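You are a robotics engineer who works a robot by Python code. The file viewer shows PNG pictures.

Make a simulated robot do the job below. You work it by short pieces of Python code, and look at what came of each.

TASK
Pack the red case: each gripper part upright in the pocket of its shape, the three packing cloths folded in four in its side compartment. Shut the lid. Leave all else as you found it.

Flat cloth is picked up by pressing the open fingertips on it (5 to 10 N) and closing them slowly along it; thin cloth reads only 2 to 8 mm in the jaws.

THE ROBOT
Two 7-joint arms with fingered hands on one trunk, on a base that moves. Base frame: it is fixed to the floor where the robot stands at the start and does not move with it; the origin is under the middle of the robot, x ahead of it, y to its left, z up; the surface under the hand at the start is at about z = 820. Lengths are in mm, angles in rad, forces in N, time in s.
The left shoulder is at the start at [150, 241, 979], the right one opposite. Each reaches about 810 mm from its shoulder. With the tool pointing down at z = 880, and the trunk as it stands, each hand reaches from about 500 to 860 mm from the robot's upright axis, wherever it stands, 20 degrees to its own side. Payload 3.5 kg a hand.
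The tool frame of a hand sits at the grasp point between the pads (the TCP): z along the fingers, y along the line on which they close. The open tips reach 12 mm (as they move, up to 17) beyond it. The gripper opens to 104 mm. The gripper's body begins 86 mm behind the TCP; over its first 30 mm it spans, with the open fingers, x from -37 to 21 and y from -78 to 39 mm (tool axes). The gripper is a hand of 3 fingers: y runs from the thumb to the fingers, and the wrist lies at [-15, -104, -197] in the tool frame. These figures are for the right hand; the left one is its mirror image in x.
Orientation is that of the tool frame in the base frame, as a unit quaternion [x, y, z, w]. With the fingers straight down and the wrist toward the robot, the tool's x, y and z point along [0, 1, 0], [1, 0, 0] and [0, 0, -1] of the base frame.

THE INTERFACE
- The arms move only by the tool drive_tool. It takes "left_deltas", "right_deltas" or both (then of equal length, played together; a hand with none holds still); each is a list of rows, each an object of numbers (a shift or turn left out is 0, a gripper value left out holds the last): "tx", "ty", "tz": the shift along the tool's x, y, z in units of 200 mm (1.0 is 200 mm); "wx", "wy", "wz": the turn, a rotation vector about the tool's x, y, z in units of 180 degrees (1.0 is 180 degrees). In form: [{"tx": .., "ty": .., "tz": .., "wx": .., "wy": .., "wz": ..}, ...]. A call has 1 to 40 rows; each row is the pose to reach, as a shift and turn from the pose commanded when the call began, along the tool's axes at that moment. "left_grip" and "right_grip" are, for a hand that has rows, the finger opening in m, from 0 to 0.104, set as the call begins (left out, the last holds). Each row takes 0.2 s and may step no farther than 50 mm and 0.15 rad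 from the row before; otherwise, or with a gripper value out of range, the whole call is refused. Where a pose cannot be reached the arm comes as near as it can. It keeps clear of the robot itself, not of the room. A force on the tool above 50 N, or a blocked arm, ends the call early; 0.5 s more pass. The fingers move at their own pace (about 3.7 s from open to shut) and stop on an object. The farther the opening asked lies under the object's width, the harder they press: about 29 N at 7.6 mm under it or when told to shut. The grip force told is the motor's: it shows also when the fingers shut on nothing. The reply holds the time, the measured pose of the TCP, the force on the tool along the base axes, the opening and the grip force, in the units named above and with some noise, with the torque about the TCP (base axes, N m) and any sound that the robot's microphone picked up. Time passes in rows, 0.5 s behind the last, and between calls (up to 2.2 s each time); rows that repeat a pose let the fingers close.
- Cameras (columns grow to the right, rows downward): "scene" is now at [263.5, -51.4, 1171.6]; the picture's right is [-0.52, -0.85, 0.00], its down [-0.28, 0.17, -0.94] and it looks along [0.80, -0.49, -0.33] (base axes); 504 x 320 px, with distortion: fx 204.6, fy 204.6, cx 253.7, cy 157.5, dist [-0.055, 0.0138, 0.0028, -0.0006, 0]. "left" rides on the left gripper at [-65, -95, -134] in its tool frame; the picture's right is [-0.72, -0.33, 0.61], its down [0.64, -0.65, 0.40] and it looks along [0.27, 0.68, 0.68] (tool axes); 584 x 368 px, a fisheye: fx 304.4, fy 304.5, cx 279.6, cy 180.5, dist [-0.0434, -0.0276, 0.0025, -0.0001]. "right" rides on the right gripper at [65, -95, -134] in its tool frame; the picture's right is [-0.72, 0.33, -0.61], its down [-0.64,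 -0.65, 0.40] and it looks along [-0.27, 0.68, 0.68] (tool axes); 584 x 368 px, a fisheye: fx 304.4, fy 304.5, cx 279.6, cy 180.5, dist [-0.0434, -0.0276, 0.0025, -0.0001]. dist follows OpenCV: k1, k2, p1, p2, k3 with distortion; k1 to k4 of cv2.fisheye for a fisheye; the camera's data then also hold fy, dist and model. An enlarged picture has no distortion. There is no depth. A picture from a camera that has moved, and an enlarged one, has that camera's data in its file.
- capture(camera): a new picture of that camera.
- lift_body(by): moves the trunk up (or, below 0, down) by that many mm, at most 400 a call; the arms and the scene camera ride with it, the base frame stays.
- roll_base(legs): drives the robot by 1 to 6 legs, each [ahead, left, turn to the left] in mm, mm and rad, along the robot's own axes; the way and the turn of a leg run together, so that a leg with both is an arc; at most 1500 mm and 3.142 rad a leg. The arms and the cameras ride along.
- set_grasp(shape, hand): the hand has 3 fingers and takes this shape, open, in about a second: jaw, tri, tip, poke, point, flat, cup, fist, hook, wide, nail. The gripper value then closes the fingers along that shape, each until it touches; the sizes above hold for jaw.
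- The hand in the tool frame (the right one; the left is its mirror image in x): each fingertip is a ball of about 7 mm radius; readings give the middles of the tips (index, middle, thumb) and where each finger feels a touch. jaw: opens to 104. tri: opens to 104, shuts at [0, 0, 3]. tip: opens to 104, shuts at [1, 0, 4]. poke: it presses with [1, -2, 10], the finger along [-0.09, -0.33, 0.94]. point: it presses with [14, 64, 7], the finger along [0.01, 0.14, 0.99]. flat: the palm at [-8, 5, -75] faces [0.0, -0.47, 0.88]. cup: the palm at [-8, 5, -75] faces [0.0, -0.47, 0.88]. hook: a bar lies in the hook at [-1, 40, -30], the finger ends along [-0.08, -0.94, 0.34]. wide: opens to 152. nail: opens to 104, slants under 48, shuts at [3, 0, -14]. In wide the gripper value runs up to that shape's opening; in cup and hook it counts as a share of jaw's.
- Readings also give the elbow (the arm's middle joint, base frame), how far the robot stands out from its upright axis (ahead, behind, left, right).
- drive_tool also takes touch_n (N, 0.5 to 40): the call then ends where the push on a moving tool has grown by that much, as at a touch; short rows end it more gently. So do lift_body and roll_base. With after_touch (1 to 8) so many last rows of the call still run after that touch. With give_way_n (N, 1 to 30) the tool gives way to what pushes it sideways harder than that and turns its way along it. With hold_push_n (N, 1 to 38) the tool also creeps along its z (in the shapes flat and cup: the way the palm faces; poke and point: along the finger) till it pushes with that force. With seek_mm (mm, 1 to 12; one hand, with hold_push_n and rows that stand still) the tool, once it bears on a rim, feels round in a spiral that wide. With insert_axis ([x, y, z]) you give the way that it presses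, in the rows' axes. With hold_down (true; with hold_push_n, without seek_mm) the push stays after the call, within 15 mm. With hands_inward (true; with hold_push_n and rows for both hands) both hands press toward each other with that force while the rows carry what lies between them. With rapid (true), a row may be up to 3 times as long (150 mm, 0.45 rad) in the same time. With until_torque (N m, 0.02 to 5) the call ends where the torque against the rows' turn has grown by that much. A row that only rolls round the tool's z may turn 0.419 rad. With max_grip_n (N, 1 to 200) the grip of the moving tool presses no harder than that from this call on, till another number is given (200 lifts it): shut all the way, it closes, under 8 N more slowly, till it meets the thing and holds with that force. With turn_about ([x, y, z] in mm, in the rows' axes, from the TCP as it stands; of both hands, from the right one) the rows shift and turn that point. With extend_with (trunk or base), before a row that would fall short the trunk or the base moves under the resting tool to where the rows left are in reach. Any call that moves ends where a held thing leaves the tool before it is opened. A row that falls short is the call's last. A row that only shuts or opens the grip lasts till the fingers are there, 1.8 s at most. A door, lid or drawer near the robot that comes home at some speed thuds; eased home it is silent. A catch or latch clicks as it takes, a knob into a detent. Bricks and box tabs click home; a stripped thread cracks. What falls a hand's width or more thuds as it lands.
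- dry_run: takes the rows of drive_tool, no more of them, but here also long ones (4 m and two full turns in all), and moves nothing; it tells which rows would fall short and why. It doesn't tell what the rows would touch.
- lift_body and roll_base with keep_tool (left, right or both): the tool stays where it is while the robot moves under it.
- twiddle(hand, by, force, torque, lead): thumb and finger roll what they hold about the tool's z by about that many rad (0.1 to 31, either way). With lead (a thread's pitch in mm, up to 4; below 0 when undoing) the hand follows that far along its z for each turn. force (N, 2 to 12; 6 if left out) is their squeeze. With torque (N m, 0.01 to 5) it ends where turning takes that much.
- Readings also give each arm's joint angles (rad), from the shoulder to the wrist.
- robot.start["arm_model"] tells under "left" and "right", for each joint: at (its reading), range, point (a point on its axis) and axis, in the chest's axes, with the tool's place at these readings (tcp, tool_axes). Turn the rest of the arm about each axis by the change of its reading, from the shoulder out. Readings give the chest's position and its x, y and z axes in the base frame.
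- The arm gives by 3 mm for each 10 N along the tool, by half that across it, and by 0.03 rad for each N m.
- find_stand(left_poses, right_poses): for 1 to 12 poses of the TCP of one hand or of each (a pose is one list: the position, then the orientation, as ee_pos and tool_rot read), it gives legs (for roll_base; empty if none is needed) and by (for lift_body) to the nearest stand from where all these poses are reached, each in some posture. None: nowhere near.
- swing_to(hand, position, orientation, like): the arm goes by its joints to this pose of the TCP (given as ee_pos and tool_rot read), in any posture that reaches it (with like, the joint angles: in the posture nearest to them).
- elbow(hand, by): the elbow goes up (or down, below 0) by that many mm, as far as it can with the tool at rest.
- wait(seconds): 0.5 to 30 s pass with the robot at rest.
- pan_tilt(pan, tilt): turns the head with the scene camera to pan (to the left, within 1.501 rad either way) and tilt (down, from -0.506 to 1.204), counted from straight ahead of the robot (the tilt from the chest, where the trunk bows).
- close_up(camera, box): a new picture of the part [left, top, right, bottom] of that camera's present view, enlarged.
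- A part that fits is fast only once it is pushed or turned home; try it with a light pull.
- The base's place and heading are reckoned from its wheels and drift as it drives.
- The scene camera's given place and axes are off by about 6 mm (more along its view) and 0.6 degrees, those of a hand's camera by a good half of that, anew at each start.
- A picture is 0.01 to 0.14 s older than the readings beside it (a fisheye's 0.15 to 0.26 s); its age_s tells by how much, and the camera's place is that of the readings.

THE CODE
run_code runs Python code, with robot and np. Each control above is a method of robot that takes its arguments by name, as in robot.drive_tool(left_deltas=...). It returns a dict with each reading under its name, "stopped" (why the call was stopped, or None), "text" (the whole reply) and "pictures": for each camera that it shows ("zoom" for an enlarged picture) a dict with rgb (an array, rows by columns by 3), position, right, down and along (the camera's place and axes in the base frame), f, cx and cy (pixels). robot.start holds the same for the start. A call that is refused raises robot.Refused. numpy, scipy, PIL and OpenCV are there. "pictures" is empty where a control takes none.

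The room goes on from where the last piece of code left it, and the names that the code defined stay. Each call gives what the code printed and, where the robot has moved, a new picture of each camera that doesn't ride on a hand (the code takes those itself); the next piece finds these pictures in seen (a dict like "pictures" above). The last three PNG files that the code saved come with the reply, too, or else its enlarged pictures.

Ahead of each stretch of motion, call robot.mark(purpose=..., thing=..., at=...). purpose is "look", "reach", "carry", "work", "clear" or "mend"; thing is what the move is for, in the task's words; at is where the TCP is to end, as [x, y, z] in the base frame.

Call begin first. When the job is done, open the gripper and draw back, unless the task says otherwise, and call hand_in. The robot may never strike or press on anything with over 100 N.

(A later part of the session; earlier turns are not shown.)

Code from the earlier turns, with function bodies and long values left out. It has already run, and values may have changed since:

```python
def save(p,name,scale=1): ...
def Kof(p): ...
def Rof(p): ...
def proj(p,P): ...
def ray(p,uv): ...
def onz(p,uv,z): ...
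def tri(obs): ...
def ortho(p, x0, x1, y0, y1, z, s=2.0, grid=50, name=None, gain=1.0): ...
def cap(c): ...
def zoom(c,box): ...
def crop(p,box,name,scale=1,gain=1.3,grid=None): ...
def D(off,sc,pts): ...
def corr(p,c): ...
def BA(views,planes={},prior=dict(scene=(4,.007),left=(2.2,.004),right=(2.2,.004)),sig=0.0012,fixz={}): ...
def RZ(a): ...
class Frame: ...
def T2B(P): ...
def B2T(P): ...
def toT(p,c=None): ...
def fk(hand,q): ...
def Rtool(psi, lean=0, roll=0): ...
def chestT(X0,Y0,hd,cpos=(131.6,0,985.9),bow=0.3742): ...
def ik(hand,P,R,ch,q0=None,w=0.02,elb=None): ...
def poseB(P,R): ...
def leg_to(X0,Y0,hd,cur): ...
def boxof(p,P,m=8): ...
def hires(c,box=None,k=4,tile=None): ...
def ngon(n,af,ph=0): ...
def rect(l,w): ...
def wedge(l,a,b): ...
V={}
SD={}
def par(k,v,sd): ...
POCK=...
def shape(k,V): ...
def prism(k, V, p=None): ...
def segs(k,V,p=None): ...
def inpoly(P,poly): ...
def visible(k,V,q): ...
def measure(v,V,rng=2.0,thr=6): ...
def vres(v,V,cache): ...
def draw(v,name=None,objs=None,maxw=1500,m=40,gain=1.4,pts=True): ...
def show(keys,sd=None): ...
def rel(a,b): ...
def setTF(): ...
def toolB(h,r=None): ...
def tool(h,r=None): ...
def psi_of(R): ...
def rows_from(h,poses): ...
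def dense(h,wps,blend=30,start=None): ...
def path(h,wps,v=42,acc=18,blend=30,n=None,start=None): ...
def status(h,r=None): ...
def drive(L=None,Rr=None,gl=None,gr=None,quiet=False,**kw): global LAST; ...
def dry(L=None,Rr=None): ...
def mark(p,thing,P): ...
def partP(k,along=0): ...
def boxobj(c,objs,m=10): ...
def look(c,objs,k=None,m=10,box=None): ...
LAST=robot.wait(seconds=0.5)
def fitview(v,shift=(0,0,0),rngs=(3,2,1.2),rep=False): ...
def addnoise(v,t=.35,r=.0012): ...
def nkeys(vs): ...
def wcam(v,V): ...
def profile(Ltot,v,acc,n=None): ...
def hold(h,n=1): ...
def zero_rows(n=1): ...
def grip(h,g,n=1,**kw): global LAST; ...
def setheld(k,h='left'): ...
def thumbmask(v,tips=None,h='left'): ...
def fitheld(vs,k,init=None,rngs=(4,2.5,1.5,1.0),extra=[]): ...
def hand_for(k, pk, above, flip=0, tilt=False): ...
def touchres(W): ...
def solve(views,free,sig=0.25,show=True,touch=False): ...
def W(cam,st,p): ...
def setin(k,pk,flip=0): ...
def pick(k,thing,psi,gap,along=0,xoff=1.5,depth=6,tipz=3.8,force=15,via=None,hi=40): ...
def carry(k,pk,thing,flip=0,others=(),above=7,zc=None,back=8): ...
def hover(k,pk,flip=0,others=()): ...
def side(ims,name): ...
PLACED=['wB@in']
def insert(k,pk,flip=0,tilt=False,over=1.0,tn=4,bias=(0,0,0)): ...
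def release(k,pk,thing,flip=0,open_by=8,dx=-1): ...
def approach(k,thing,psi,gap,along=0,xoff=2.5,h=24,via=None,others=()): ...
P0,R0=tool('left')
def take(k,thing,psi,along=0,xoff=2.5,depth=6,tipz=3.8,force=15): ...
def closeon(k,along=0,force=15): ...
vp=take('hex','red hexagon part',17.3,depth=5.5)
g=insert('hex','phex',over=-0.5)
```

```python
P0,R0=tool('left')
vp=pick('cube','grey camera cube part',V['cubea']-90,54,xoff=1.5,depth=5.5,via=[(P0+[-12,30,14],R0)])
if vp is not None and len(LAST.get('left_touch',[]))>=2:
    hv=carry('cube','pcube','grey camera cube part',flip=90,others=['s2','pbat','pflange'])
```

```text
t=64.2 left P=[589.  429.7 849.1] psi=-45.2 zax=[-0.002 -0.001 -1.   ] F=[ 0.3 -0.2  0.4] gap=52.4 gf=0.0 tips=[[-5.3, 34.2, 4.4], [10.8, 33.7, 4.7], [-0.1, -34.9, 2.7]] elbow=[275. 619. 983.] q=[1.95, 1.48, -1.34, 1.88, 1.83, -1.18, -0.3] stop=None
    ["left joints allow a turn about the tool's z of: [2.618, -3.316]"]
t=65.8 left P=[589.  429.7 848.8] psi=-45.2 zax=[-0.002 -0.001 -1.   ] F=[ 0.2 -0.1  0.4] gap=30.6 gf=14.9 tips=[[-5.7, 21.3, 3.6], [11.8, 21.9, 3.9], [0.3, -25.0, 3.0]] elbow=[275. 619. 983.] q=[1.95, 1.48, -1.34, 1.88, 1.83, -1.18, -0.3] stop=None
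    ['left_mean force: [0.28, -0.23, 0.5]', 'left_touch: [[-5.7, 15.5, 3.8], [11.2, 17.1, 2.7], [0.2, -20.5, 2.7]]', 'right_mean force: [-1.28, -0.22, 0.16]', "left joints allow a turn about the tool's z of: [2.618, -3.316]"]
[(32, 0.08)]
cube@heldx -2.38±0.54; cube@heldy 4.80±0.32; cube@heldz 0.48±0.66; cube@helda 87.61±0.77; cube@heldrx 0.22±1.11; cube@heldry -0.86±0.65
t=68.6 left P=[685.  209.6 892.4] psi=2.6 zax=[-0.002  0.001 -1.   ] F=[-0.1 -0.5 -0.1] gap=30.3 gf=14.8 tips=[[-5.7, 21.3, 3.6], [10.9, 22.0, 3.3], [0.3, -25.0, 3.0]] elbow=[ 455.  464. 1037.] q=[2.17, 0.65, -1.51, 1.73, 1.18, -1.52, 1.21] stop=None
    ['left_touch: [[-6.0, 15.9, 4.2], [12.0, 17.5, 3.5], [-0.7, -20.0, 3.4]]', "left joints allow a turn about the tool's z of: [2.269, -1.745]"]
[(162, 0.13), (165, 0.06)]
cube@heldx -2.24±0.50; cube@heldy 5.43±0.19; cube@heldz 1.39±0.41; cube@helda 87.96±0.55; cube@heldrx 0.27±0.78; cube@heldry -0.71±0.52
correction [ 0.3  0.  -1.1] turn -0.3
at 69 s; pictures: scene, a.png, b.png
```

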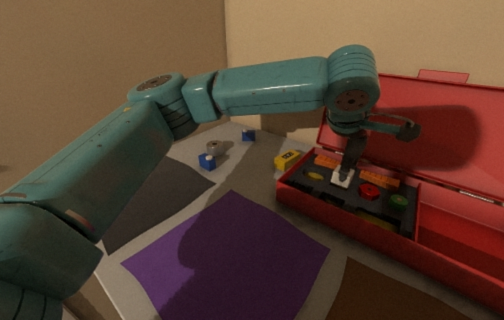

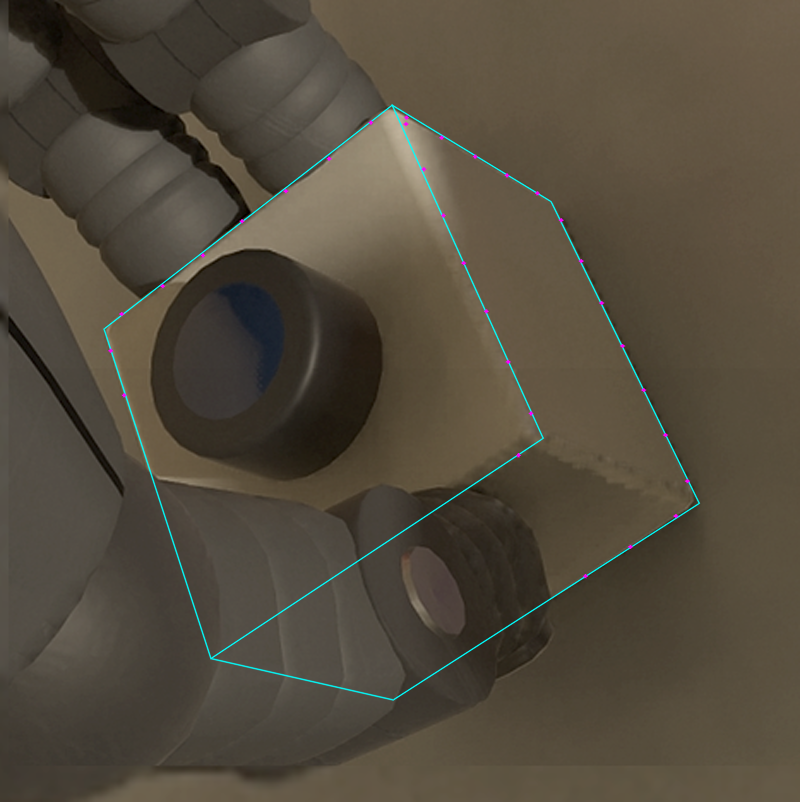

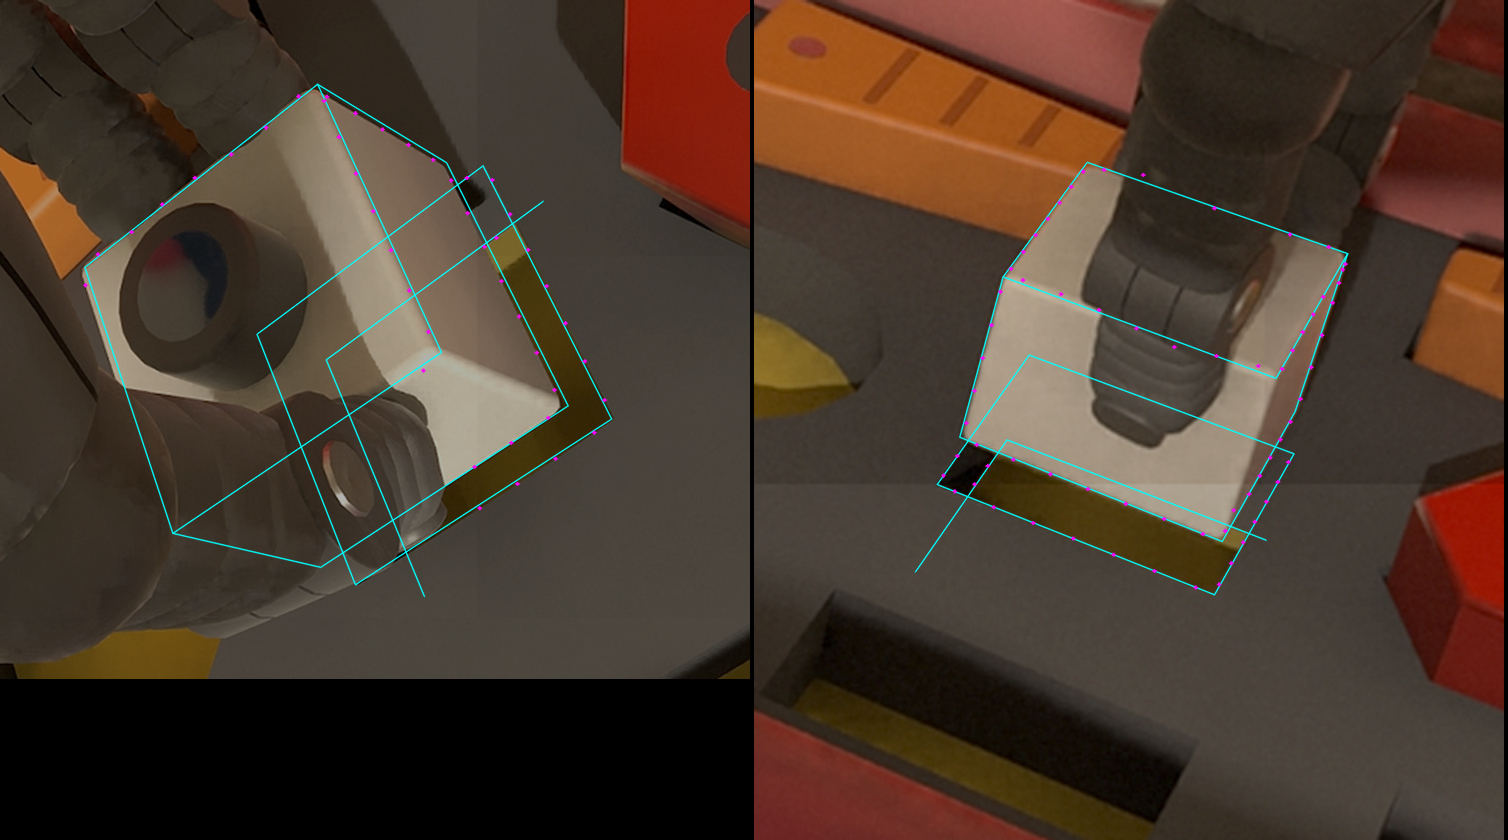

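```python
g=insert('cube','pcube',flip=90,over=-1.0)
if g<8: release('cube','pcube','grey camera cube part',flip=90)
```

```text
t=70.4 left P=[685.1 209.7 869.4] psi=2.2 zax=[-0.003 -0.001 -1.   ] F=[ 0.2 -0.6 -0.2] gap=30.3 gf=14.8 tips=[[-5.7, 21.3, 3.6], [10.9, 22.0, 3.3], [0.3, -25.0, 3.0]] elbow=[ 455.  468. 1029.] q=[2.15, 0.66, -1.55, 1.76, 1.15, -1.47, 1.23] stop=None
    ['left_touch: [[-5.5, 16.1, 3.6], [11.7, 17.1, 3.4], [0.1, -20.6, 3.1]]', "left joints allow a turn about the tool's z of: [2.269, -1.92]"]
above the floor by 0.8
t=72.4 left P=[678.9 209.6 905.5] psi=2.2 zax=[-0.003 -0.001 -1.   ] F=[ 0.  -0.6 -0.6] gap=38.1 gf=0.0 tips=[[-6.0, 25.6, 3.1], [10.7, 25.5, 4.2], [-0.9, -27.1, 3.0]] elbow=[ 452.  466. 1044.] q=[2.21, 0.66, -1.5, 1.74, 1.21, -1.53, 1.2] stop=None
    ["left joints allow a turn about the tool's z of: [2.269, -1.92]"]
at 72 s; pictures: scene, c.png
```

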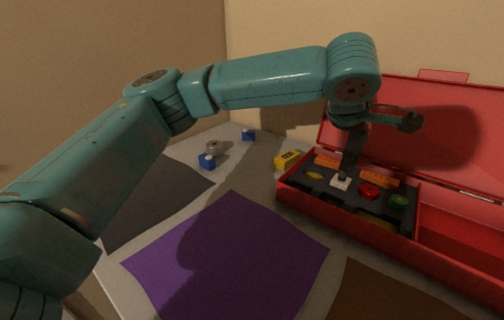

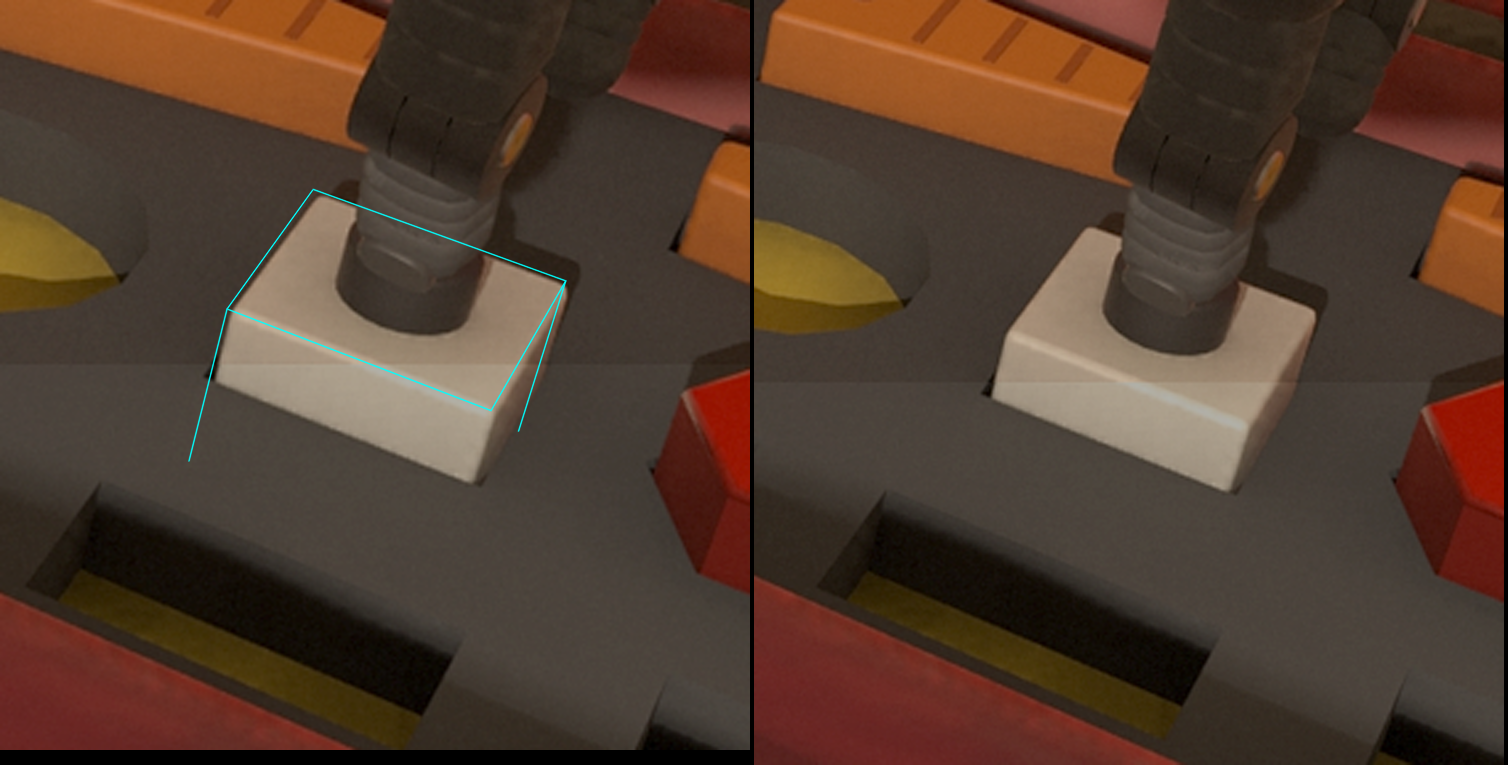

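```python
P0,R0=tool('left')
vp=pick('flange','silver flange part',-20,68,xoff=2.2,depth=6,force=20,via=[(P0+[-10,30,14],R0)])
if vp is not None and len(LAST.get('left_touch',[]))>=2:
    fl=V['flange@helda']-32-(POCK['pflange'][2]+V['cth'])
    hv=carry('flange','pflange','silver flange part',flip=fl,others=['s1','s2'])
```

```text
t=75.7 left P=[648.5 584.2 849.4] psi=-20.0 zax=[ 0.007  0.002 -1.   ] F=[-0.1 -0.3  0.3] gap=67.3 gf=0.0 tips=[[-6.0, 40.9, 3.7], [12.1, 41.2, 2.9], [0.5, -41.9, 3.5]] elbow=[282. 617. 984.] q=[2.0, 1.45, -1.39, 1.41, 1.73, -1.18, -0.32] stop=None
    ["left joints allow a turn about the tool's z of: [0.873, -2.967]"]
t=77.5 left P=[648.6 584.2 849.5] psi=-19.9 zax=[ 0.004  0.002 -1.   ] F=[ 0.2 -0.4  0.5] gap=42.8 gf=19.9 tips=[[-6.3, 28.9, 3.5], [11.3, 29.0, 4.3], [-0.6, -30.0, 3.2]] elbow=[282. 617. 984.] q=[2.0, 1.45, -1.39, 1.41, 1.73, -1.18, -0.32] stop=None
    ['left_mean force: [-0.24, -0.2, 0.45]', 'left_touch: [[-3.4, 24.9, 4.4], [9.2, 24.3, 4.2], [-0.2, -24.6, 1.9]]', 'right_mean force: [-0.42, 0.77, 0.06]', "left joints allow a turn about the tool's z of: [0.873, -2.967]"]
[(28, 0.08)]
flange@heldx -0.66±0.54; flange@heldy 2.99±0.33; flange@heldz 2.18±0.63; flange@helda 19.88±0.20; flange@heldrx -0.13±1.04; flange@heldry -0.55±0.88
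t=80.4 left P=[680.4 275.  892.9] psi=-32.0 zax=[-0.002 -0.004 -1.   ] F=[ 0.1 -0.6 -1.3] gap=41.8 gf=19.9 tips=[[-6.3, 28.9, 3.5], [11.3, 29.0, 4.3], [-0.6, -30.0, 3.2]] elbow=[ 409.  535. 1016.] q=[2.14, 0.94, -1.45, 1.71, 1.52, -1.21, 0.34] stop=None
    ['left_touch: [[-4.6, 24.4, 4.2], [9.9, 24.6, 4.1], [-0.5, -25.0, 3.4]]', "left joints allow a turn about the tool's z of: [1.571, -2.618]"]
[(119, 0.09), (106, 0.08)]
flange@heldx -1.18±0.33; flange@heldy 3.02±0.29; flange@heldz 2.10±0.33; flange@helda 19.88±0.20; flange@heldrx -0.23±0.57; flange@heldry -0.22±0.53
correction [ 1.2  0.  -0.4] turn -0.0
at 80 s; pictures: scene, a.png, b.png
```

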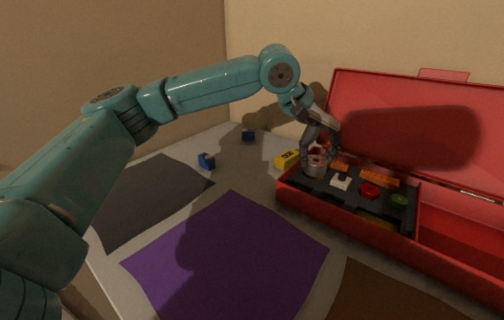

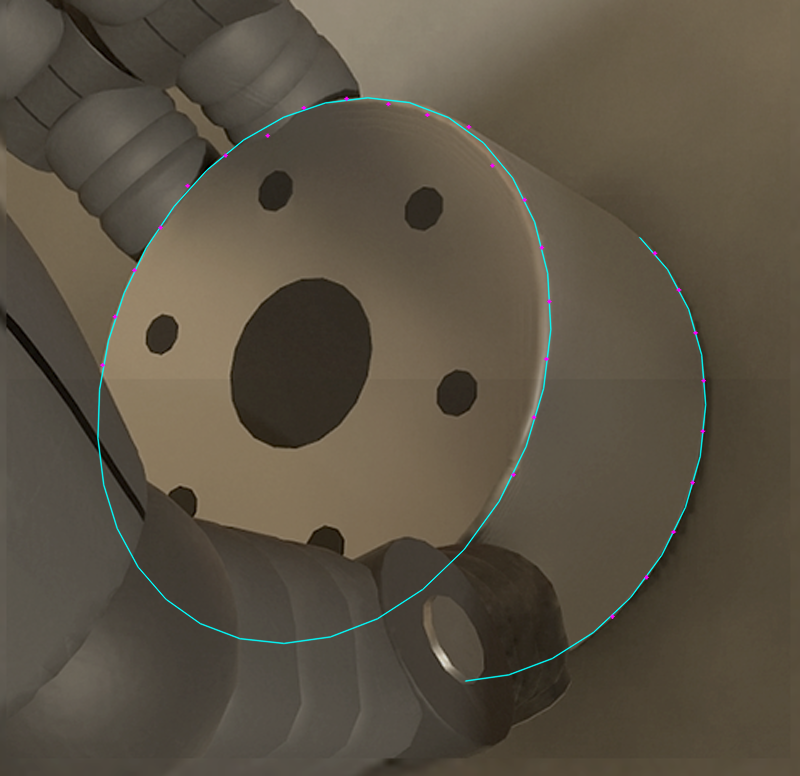

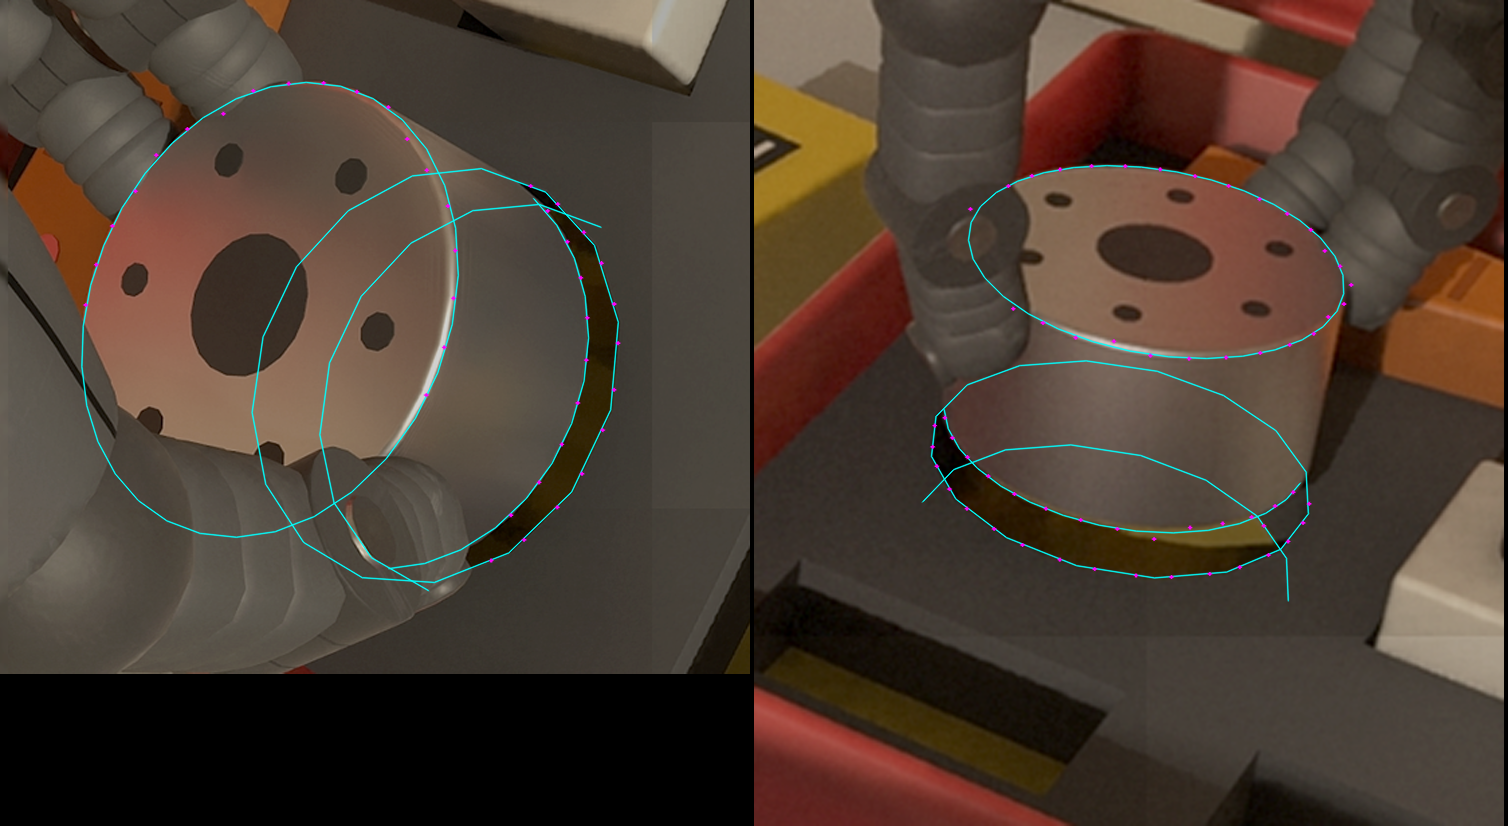

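```python
g=insert('flange','pflange',flip=fl,over=-0.5)
if g<8: release('flange','pflange','silver flange part',flip=fl,open_by=12,dx=-.5)
```

```text
t=82.2 left P=[681.9 275.6 870.2] psi=-32.0 zax=[-0.002 -0.004 -1.   ] F=[ 0.5 -0.2 -1.3] gap=41.5 gf=19.7 tips=[[-6.3, 28.9, 3.5], [11.3, 29.0, 4.3], [1.1, -29.8, 2.2]] elbow=[ 409.  538. 1006.] q=[2.09, 0.95, -1.46, 1.73, 1.48, -1.17, 0.35] stop=None
    ['left_touch: [[-4.9, 24.9, 4.1], [9.7, 24.9, 4.1], [0.3, -25.9, 3.0]]', "left joints allow a turn about the tool's z of: [1.745, -2.793]"]
above the floor by 0.4
t=84.5 left P=[678.6 275.7 906.1] psi=-32.1 zax=[-0.002 -0.004 -1.   ] F=[ 0.1 -0.6 -0.6] gap=54.1 gf=0.1 tips=[[-5.5, 34.5, 3.7], [11.4, 33.9, 3.7], [-0.5, -34.8, 2.9]] elbow=[ 409.  534. 1022.] q=[2.17, 0.93, -1.45, 1.7, 1.54, -1.23, 0.34] stop=None
    ["left joints allow a turn about the tool's z of: [1.571, -2.618]"]
at 85 s; pictures: scene, c.png
```

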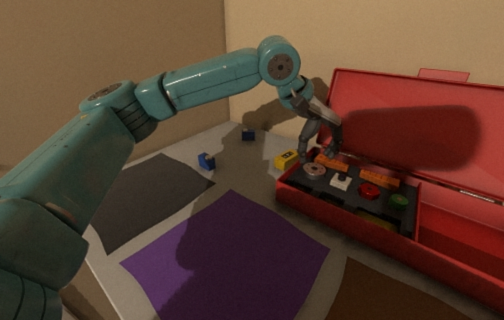

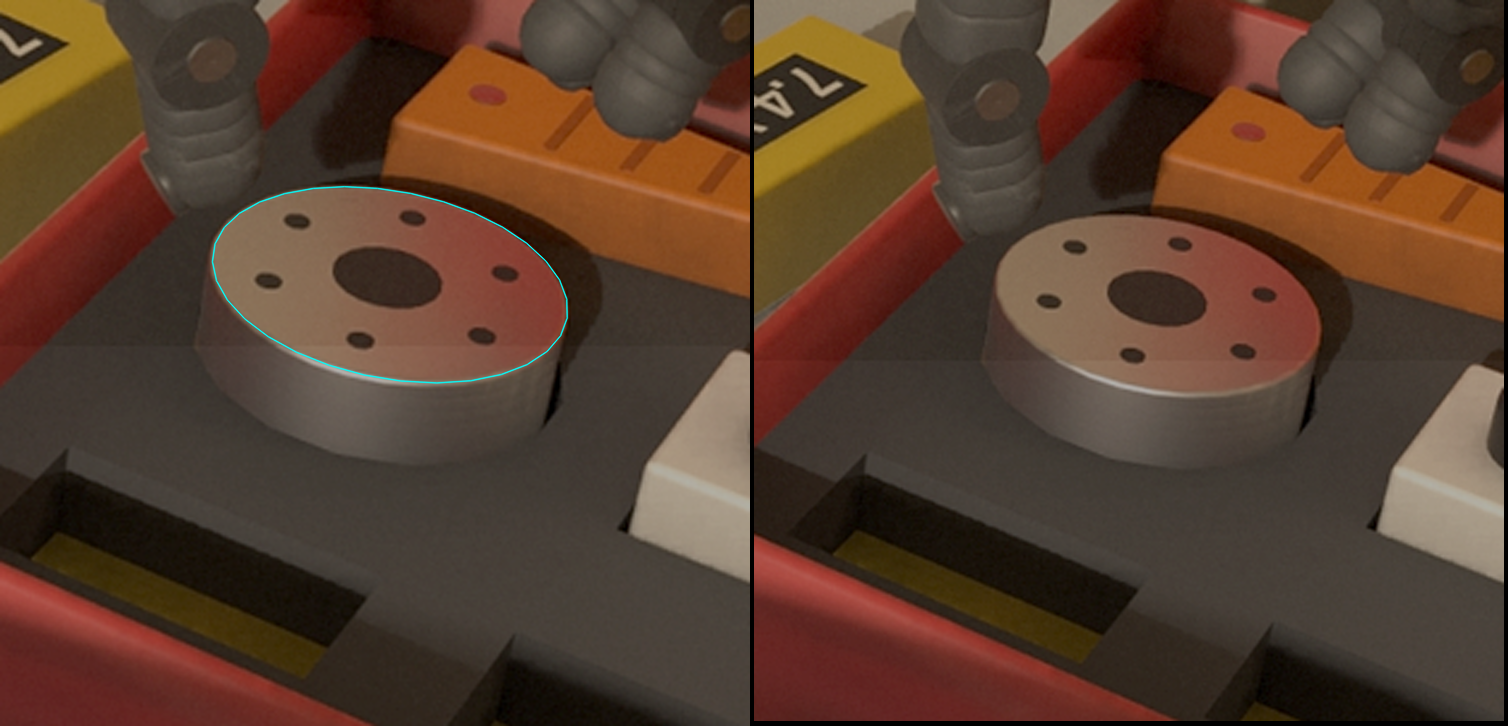

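```python
P0,R0=tool('left')
k='bat'; Rg=Rtool(V['bata']); Pg=partP(k)-Rg[:,0]*1.0+[0,0,-6+3.5]
pp=path('left',[(P0+[0,40,16],R0),((715,372,915),Rg),(Pg+[0,0,26],Rg),(Pg,Rg)],blend=25,v=22,acc=10)
print(len(pp)); t=dry(pp)
if 'every row is in reach' in t:
    mark('reach','yellow battery part',Pg); r=drive(pp,gl=92)
    if not r['stopped']:
        vp=closeon('bat',force=20)
        Ph,Rh=hand_for('bat','pbat',7,-180); print(Ph,psi_of(Rh))
```

```text
14
dry: every row is in reach
left fingertips at the last pose, as now bent (base frame): [[842.0, 41.0, 847.0], [850.0, 56.0, 847.0], [786.0, 82.0, 848.0]]
t=87.6 left P=[727.3 373.6 851.4] psi=-8.1 zax=[ 0.002  0.006 -1.   ] F=[ 0.2 -0.2  0.8] gap=94.2 gf=0.0 tips=[[-6.2, 52.4, 4.3], [11.0, 53.0, 4.9], [0.3, -54.0, 2.8]] elbow=[ 394.  552. 1001.] q=[2.08, 1.02, -1.52, 1.6, 1.3, -1.18, 0.58] stop=None
    ["left joints allow a turn about the tool's z of: [1.396, -2.094]"]
t=89.6 left P=[726.9 373.8 851.5] psi=-8.1 zax=[ 0.001  0.004 -1.   ] F=[-0.1 -0.1  1.1] gap=72.1 gf=20.2 tips=[[-6.2, 40.6, 5.5], [10.7, 40.7, 3.7], [-0.3, -41.9, 2.9]] elbow=[ 394.  552. 1001.] q=[2.08, 1.02, -1.52, 1.6, 1.3, -1.18, 0.58] stop=None
    ['left_mean force: [0.2, -0.24, 0.68]', 'left_touch: [[-6.3, 36.9, 5.0], [11.2, 36.1, 4.6], [-0.2, -36.9, 2.9]]', 'right_mean force: [-0.17, -0.18, 0.18]', "left joints allow a turn about the tool's z of: [1.396, -2.094]"]
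[(55, 0.05)]
bat@heldx -2.29±0.40; bat@heldy 0.22±0.25; bat@heldz 0.82±0.57; bat@helda 1.41±0.34; bat@heldrx 0.45±0.45; bat@heldry 0.27±0.70
[622.78577107 125.65631281 894.06824568] -91.13542144355188
at 90 s; pictures: scene, a.png
```

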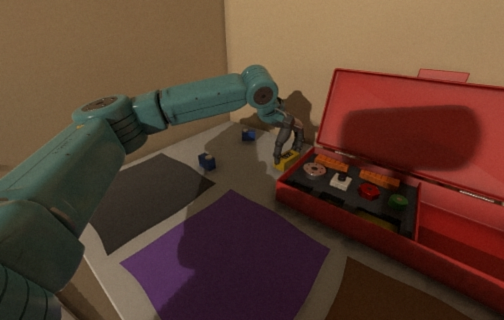

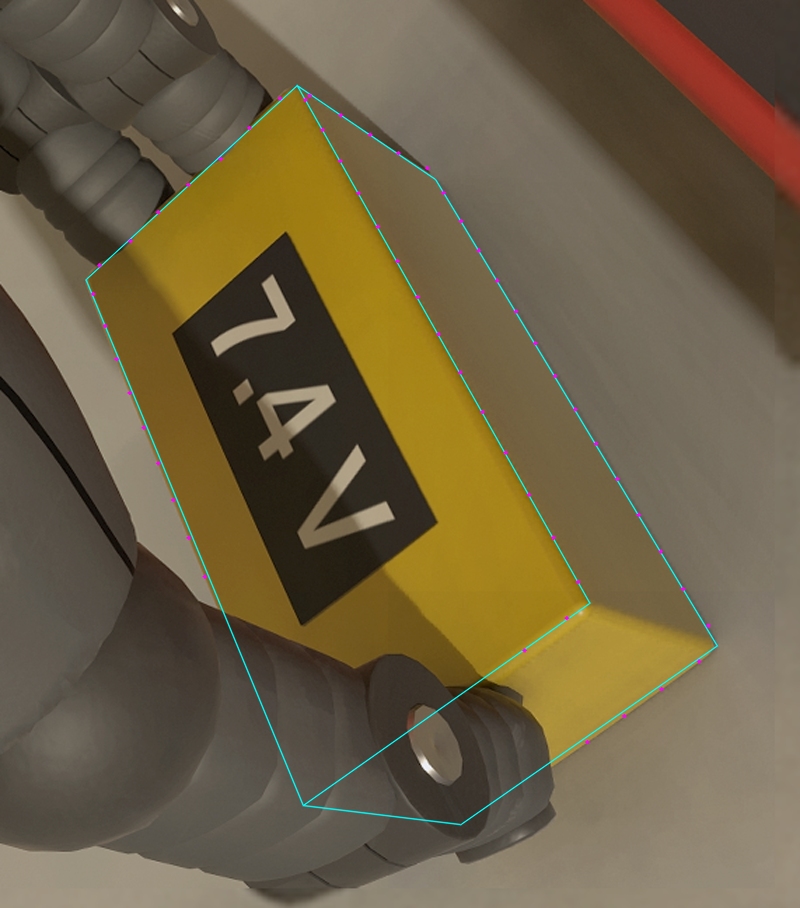

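```python
hv=carry('bat','pbat','yellow battery part',flip=-180,others=['s2'],zc=935,back=0)
```

```text
t=93.3 left P=[624.  124.7 892.5] psi=-90.9 zax=[ 0.    -0.002 -1.   ] F=[-0.  -0.4 -1.3] gap=71.4 gf=19.9 tips=[[-5.4, 39.8, 3.6], [10.7, 40.7, 3.7], [-0.3, -43.1, 2.4]] elbow=[ 473.  436. 1003.] q=[2.01, 0.55, -1.3, 1.44, 1.94, -1.34, -0.58] stop=None
    ['left_touch: [[-6.2, 35.3, 5.7], [11.3, 36.7, 3.5], [-0.5, -38.4, 3.8]]', "left joints allow a turn about the tool's z of: [1.047, -3.491]"]
[(97, 0.15), (88, 0.15)]
bat@heldx -2.36±0.22; bat@heldy -1.89±0.26; bat@heldz 0.56±0.32; bat@helda 0.03±0.33; bat@heldrx 0.71±0.41; bat@heldry -0.47±0.45
correction [0.8 1.1 1.8] turn 1.2
at 93 s; pictures: scene, b.png
```

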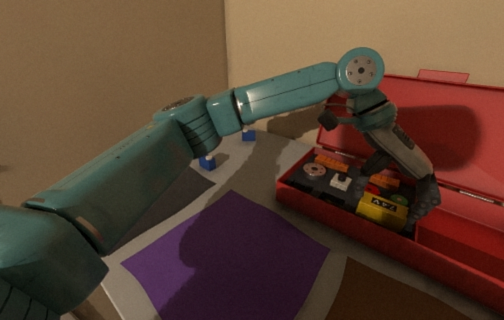

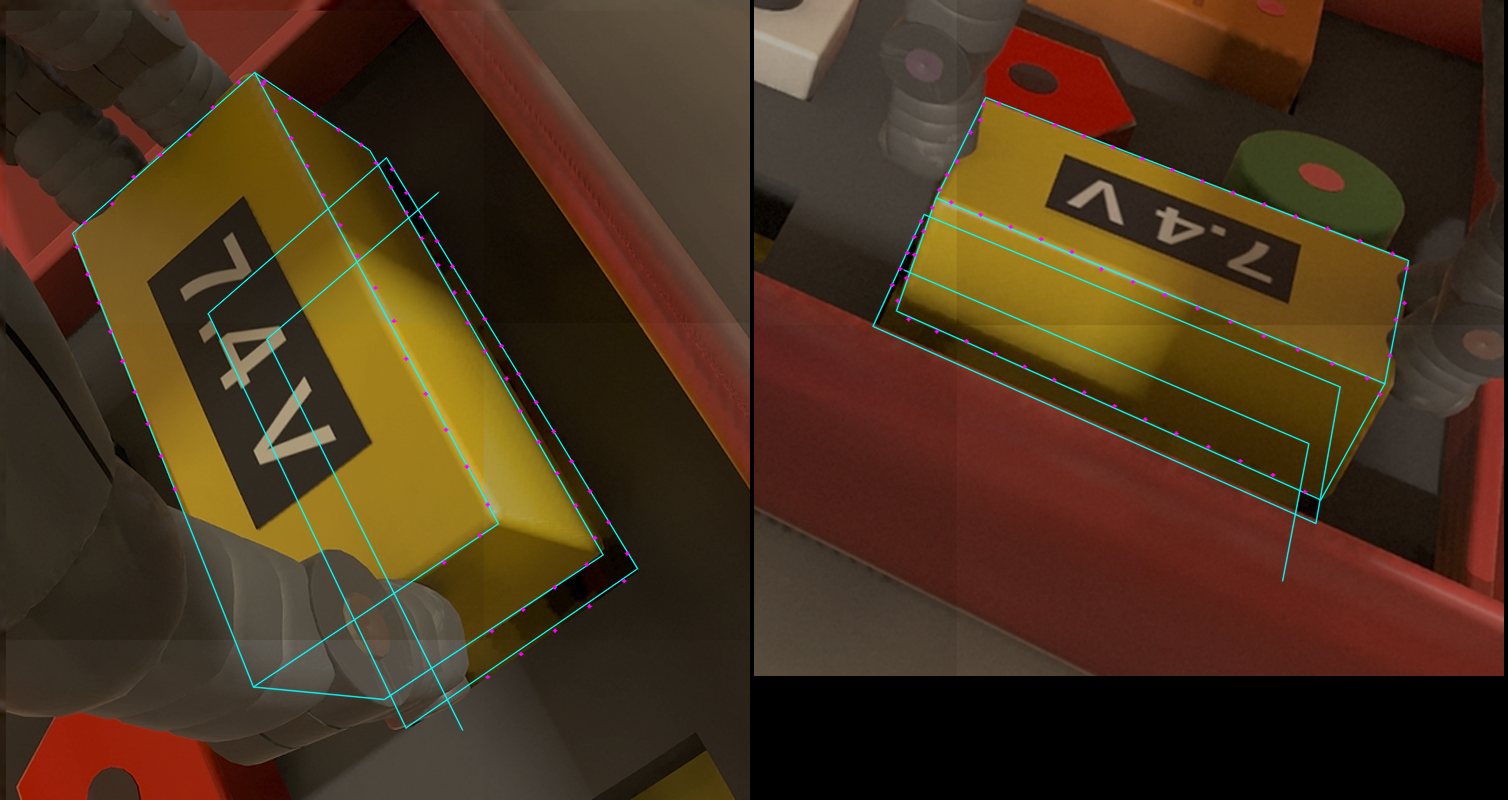

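```python
g=insert('bat','pbat',flip=-180,over=-2.0,bias=np.array([-.3,.3,0]))
if g<8:
    P0,R0=tool('left'); mark('clear','yellow battery part',P0+[0,4,38])
    drive([(P0+[0,.3,.5],R0),(P0+[0,1,2],R0),(P0+[0,1.5,7],R0),(P0+[0,2,21],R0),(P0+[0,4,37],R0)],gl=82)
    setin('bat','pbat',-180); PLACED.append('bat@in')
    vs=look('scene',['bat@in'],m=14); side([draw(vs,None,m=70,maxw=750),crop(vs['p'],vs['p']['box'],None,750/(vs['p']['box'][2]-vs['p']['box'][0]),1.4)],'c.png')
```

```text
t=94.9 left P=[624.9 126.6 874. ] psi=-90.0 zax=[ 0.    -0.002 -1.   ] F=[-0.3  0.1 -1.4] gap=69.4 gf=20.1 tips=[[-5.4, 39.8, 3.6], [10.7, 40.7, 3.7], [0.9, -42.9, 3.5]] elbow=[472. 441. 993.] q=[1.98, 0.56, -1.3, 1.47, 1.91, -1.31, -0.56] stop=None
    ['left_touch: [[-6.3, 36.2, 3.6], [11.2, 36.4, 4.1], [0.9, -37.9, 3.2]]', "left joints allow a turn about the tool's z of: [1.047, -3.491]"]
above the floor by 2.4
t=97.2 left P=[624.4 130.6 911.1] psi=-90.0 zax=[ 0.    -0.002 -1.   ] F=[ 0.1 -0.3 -0.1] gap=83.6 gf=0.1 tips=[[-6.2, 47.0, 5.7], [11.2, 47.2, 3.3], [-0.2, -51.0, 3.3]] elbow=[ 470.  438. 1014.] q=[2.06, 0.56, -1.3, 1.43, 1.97, -1.36, -0.56] stop=None
    ["left joints allow a turn about the tool's z of: [1.047, -3.491]"]
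at 97 s; pictures: scene, c.png
```

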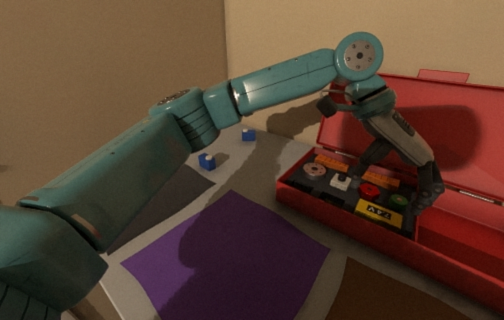

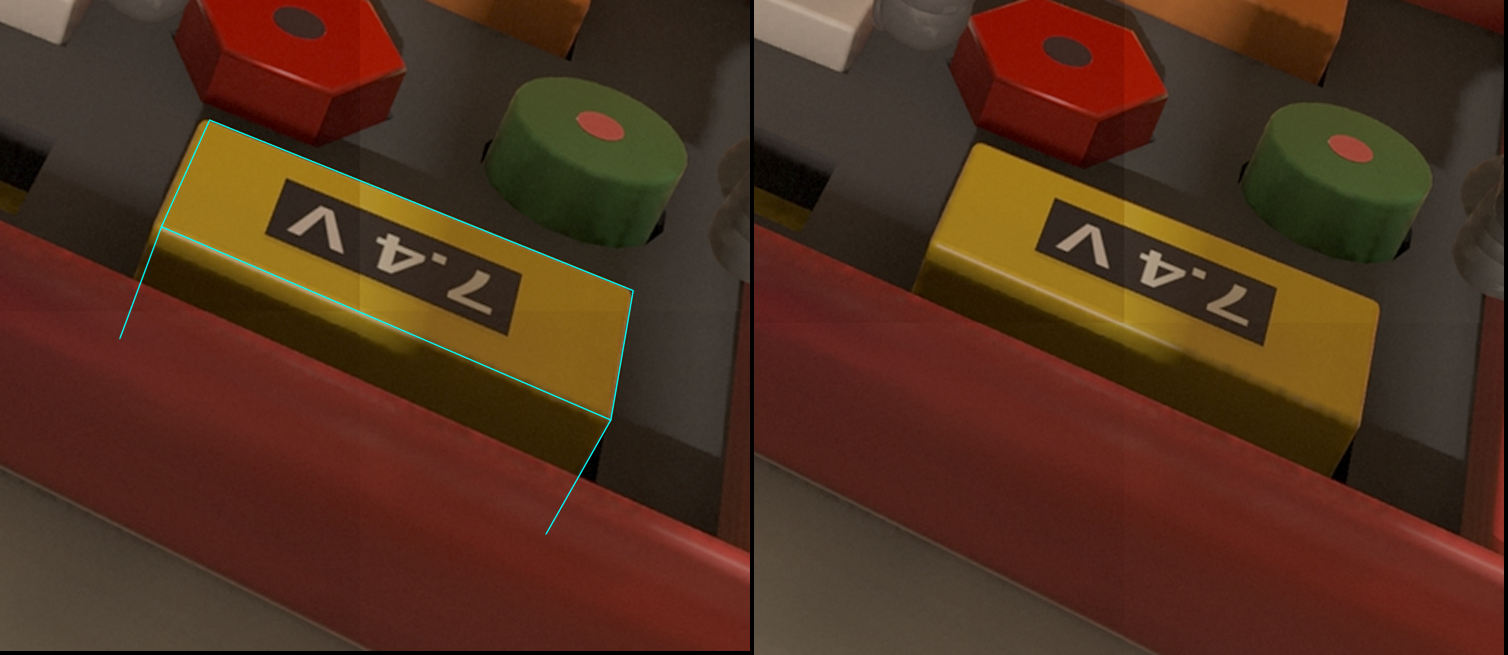

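```python
P0,R0=tool('left')
vp=pick('dark','blue servo part (far)',V['darka']+90,44,xoff=1.0,depth=6,via=[(P0+[0,30,16],R0),((735,480,930),Rtool(20))])
if vp is not None and len(LAST.get('left_touch',[]))>=2:
    hv=carry('dark','s2','blue servo part (far)',flip=-180,others=['s1'],back=0)
```

```text
t=102.0 left P=[779.9 560.1 857. ] psi=39.1 zax=[-0.003  0.005 -1.   ] F=[ 0.3 -0.1  0.3] gap=43.9 gf=0.0 tips=[[-6.1, 29.1, 3.3], [11.0, 28.9, 4.2], [0.0, -30.7, 2.6]] elbow=[ 416.  530. 1007.] q=[2.09, 0.92, -1.53, 1.01, 1.07, -1.33, 0.89] stop=None
    ["left joints allow a turn about the tool's z of: [1.047, -0.698]"]
t=103.9 left P=[780.1 559.6 857.2] psi=39.1 zax=[-0.003  0.005 -1.   ] F=[ 0.3 -0.1  0.3] gap=19.0 gf=15.1 tips=[[-6.3, 14.9, 4.0], [11.1, 14.7, 3.0], [-0.2, -18.7, 3.0]] elbow=[ 416.  530. 1007.] q=[2.09, 0.91, -1.53, 1.01, 1.07, -1.33, 0.89] stop=None
    ['left_mean force: [0.17, -0.2, 0.45]', 'left_touch: [[-5.8, 9.3, 3.8], [11.3, 9.2, 3.0], [-0.5, -14.0, 2.6]]', 'right_mean force: [-0.6, 0.17, 0.17]', "left joints allow a turn about the tool's z of: [1.047, -0.698]"]
[(33, 0.14)]
dark@heldx -2.63±0.60; dark@heldy -1.56±0.34; dark@heldz -1.20±0.74; dark@helda -91.90±0.98; dark@heldrx -0.49±0.88; dark@heldry -0.58±0.74
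t=107.2 left P=[622.4 214.9 899.2] psi=2.1 zax=[-0.001  0.006 -1.   ] F=[ 0.  -0.1 -0.2] gap=18.7 gf=14.8 tips=[[-6.0, 13.7, 4.0], [10.8, 15.1, 3.7], [-0.2, -18.7, 3.0]] elbow=[ 439.  489. 1043.] q=[2.22, 0.74, -1.48, 2.0, 1.23, -1.61, 1.35] stop=None
    ['left_touch: [[-6.9, 9.9, 4.0], [11.5, 10.3, 4.0], [-2.0, -14.3, 2.9]]', "left joints allow a turn about the tool's z of: [2.793, -2.269]"]
[(58, 0.06), (74, 0.09)]
dark@heldx -3.34±0.48; dark@heldy -1.80±0.28; dark@heldz -1.05±0.47; dark@helda -91.39±0.66; dark@heldrx 1.14±0.57; dark@heldry -0.32±0.47
correction [1. 0. 1.] turn -0.4
at 107 s; pictures: scene, a.png, b.png
```

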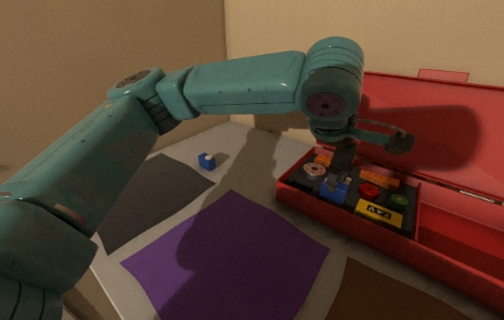

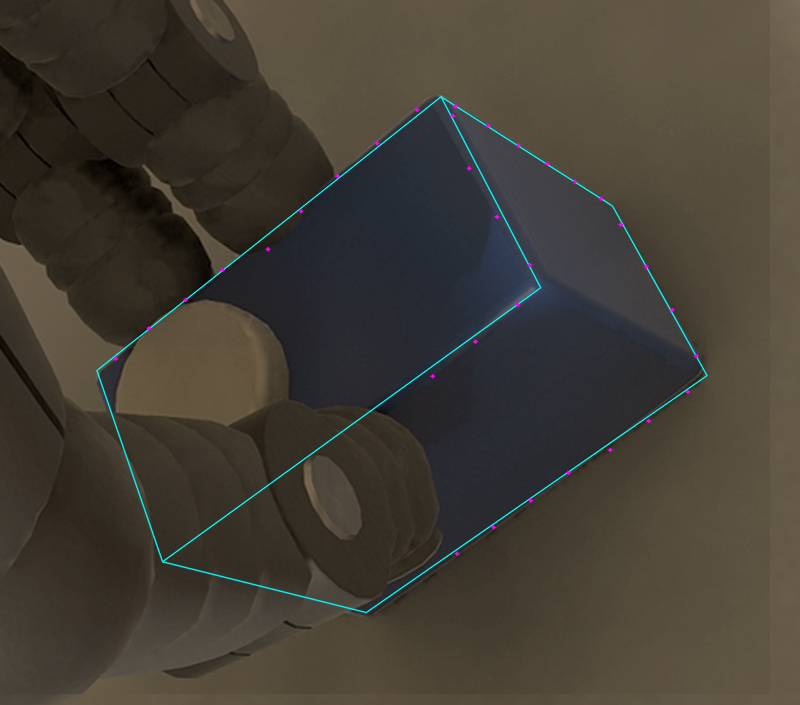

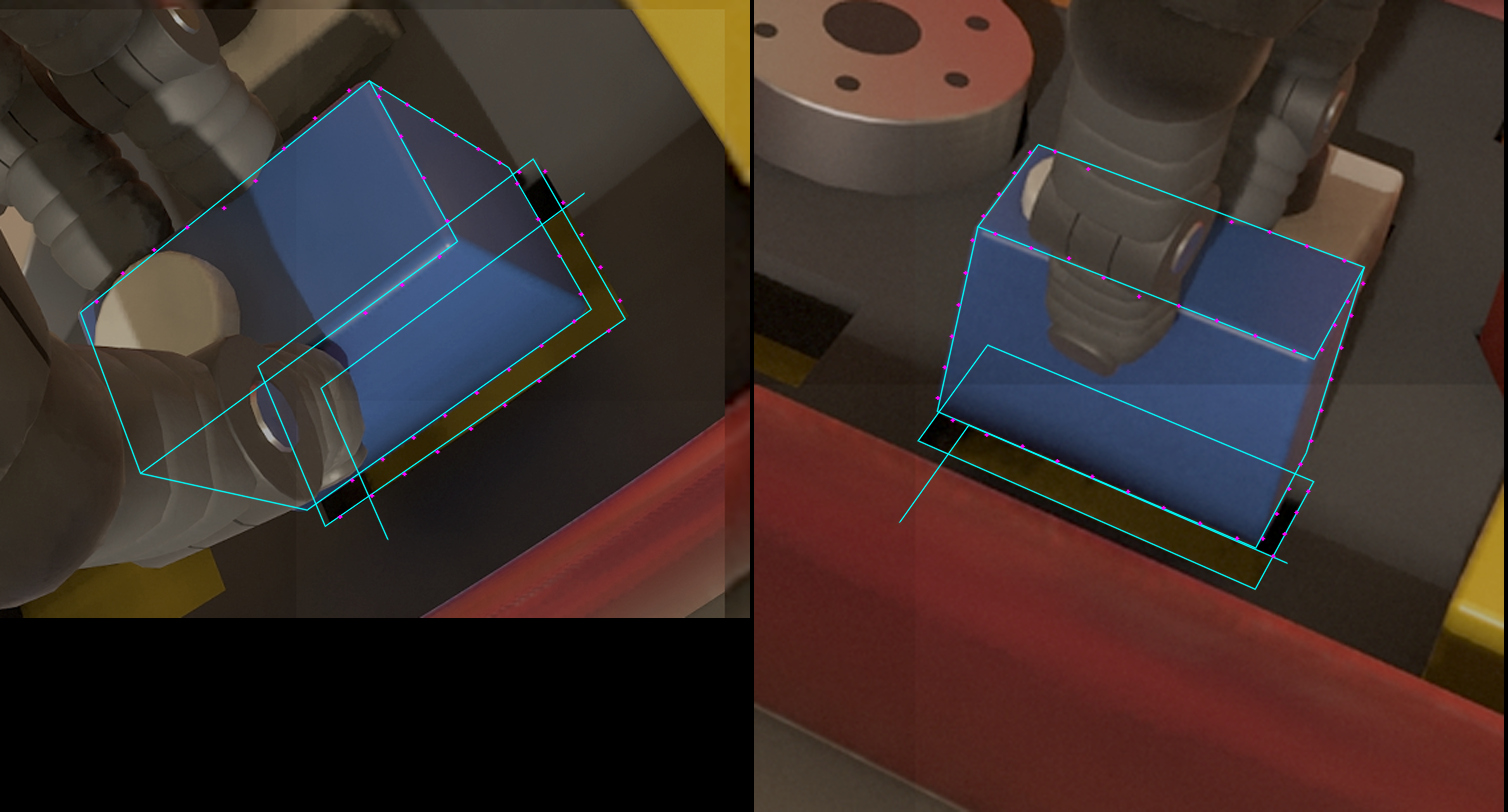

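```python
g=insert('dark','s2',flip=-180,over=0)
if g<8:
    release('dark','s2','blue servo part (far)',flip=-180,dx=0,open_by=9)
    P0,R0=tool('left')
    vp=pick('blue','blue servo part (near)',V['bluea']-90,42,xoff=1.0,depth=7,via=[(P0+[-5,30,12],R0)])
    if vp is not None and len(LAST.get('left_touch',[]))>=2:
        hv=carry('blue','s1','blue servo part (near)',flip=0,others=[],back=0)
```

```text
t=108.9 left P=[623.5 215.6 877.6] psi=1.5 zax=[ 0.003 -0.002 -1.   ] F=[-0.2 -0.1 -0.4] gap=18.7 gf=15.4 tips=[[-6.0, 13.7, 4.0], [10.8, 15.1, 3.7], [-0.2, -18.7, 3.0]] elbow=[ 438.  494. 1034.] q=[2.2, 0.76, -1.52, 2.03, 1.19, -1.57, 1.37] stop=None
    ['left_touch: [[-6.8, 10.3, 3.8], [11.3, 11.4, 4.3], [-0.7, -13.8, 3.0]]', "left joints allow a turn about the tool's z of: [3.491, -2.269]"]
above the floor by 0.1
t=111.2 left P=[623.6 215.7 913.9] psi=1.5 zax=[ 0.003 -0.002 -1.   ] F=[ 0.2  0.2 -0.3] gap=25.8 gf=0.0 tips=[[-5.9, 20.7, 3.7], [11.6, 21.0, 3.9], [0.0, -22.4, 3.4]] elbow=[ 437.  489. 1049.] q=[2.25, 0.74, -1.47, 1.98, 1.26, -1.62, 1.32] stop=None
    ["left joints allow a turn about the tool's z of: [2.618, -2.269]"]
t=114.5 left P=[576.6 539.  852.6] psi=-2.7 zax=[-0.002 -0.003 -1.   ] F=[ 0.4 -0.2  0.5] gap=40.5 gf=0.0 tips=[[-6.4, 27.9, 4.3], [11.2, 27.1, 3.9], [-0.2, -29.1, 3.5]] elbow=[213. 630. 976.] q=[2.13, 1.69, -1.48, 1.96, 1.45, -1.22, 0.33] stop=None
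    ["left joints allow a turn about the tool's z of: [2.443, -2.793]"]
t=116.1 left P=[576.6 539.  852.4] psi=-2.9 zax=[-0.002 -0.003 -1.   ] F=[-0.1 -0.3  0.4] gap=19.4 gf=14.9 tips=[[-6.4, 16.2, 3.8], [10.8, 17.4, 4.1], [-0.1, -17.2, 3.4]] elbow=[213. 630. 976.] q=[2.13, 1.69, -1.48, 1.96, 1.46, -1.22, 0.33] stop=None
    ['left_mean force: [-0.09, -0.23, 0.39]', 'left_touch: [[-6.7, 11.3, 4.5], [10.7, 11.9, 3.0], [-0.7, -11.9, 2.7]]', 'right_mean force: [-0.89, -0.7, 1.02]', "left joints allow a turn about the tool's z of: [2.443, -2.793]"]
[(29, 0.09)]
blue@heldx -1.50±0.62; blue@heldy 2.36±0.34; blue@heldz 3.63±0.73; blue@helda 86.97±1.05; blue@heldrx 1.18±0.85; blue@heldry -0.85±0.69
t=119.0 left P=[623.5 277.2 894.8] psi=3.3 zax=[ 0.01   0.001 -1.   ] F=[-0.2 -0.5 -0.3] gap=18.7 gf=15.2 tips=[[-6.4, 16.2, 3.8], [10.8, 17.4, 4.1], [-0.1, -17.2, 3.4]] elbow=[ 405.  535. 1031.] q=[2.2, 0.94, -1.48, 2.06, 1.22, -1.57, 1.25] stop=None
    ['left_touch: [[-5.9, 12.2, 4.1], [10.4, 12.1, 4.3], [-1.1, -11.8, 3.7]]', "left joints allow a turn about the tool's z of: [3.142, -2.443]"]
[(45, 0.06), (62, 0.17)]
blue@heldx -1.75±0.56; blue@heldy 3.14±0.32; blue@heldz 3.71±0.53; blue@helda 87.61±0.80; blue@heldrx 0.11±0.64; blue@heldry -0.17±0.47
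correction [-1.3 -0.5  0.6] turn -0.6
at 119 s; pictures: scene, c.png, a.png, b.png
```

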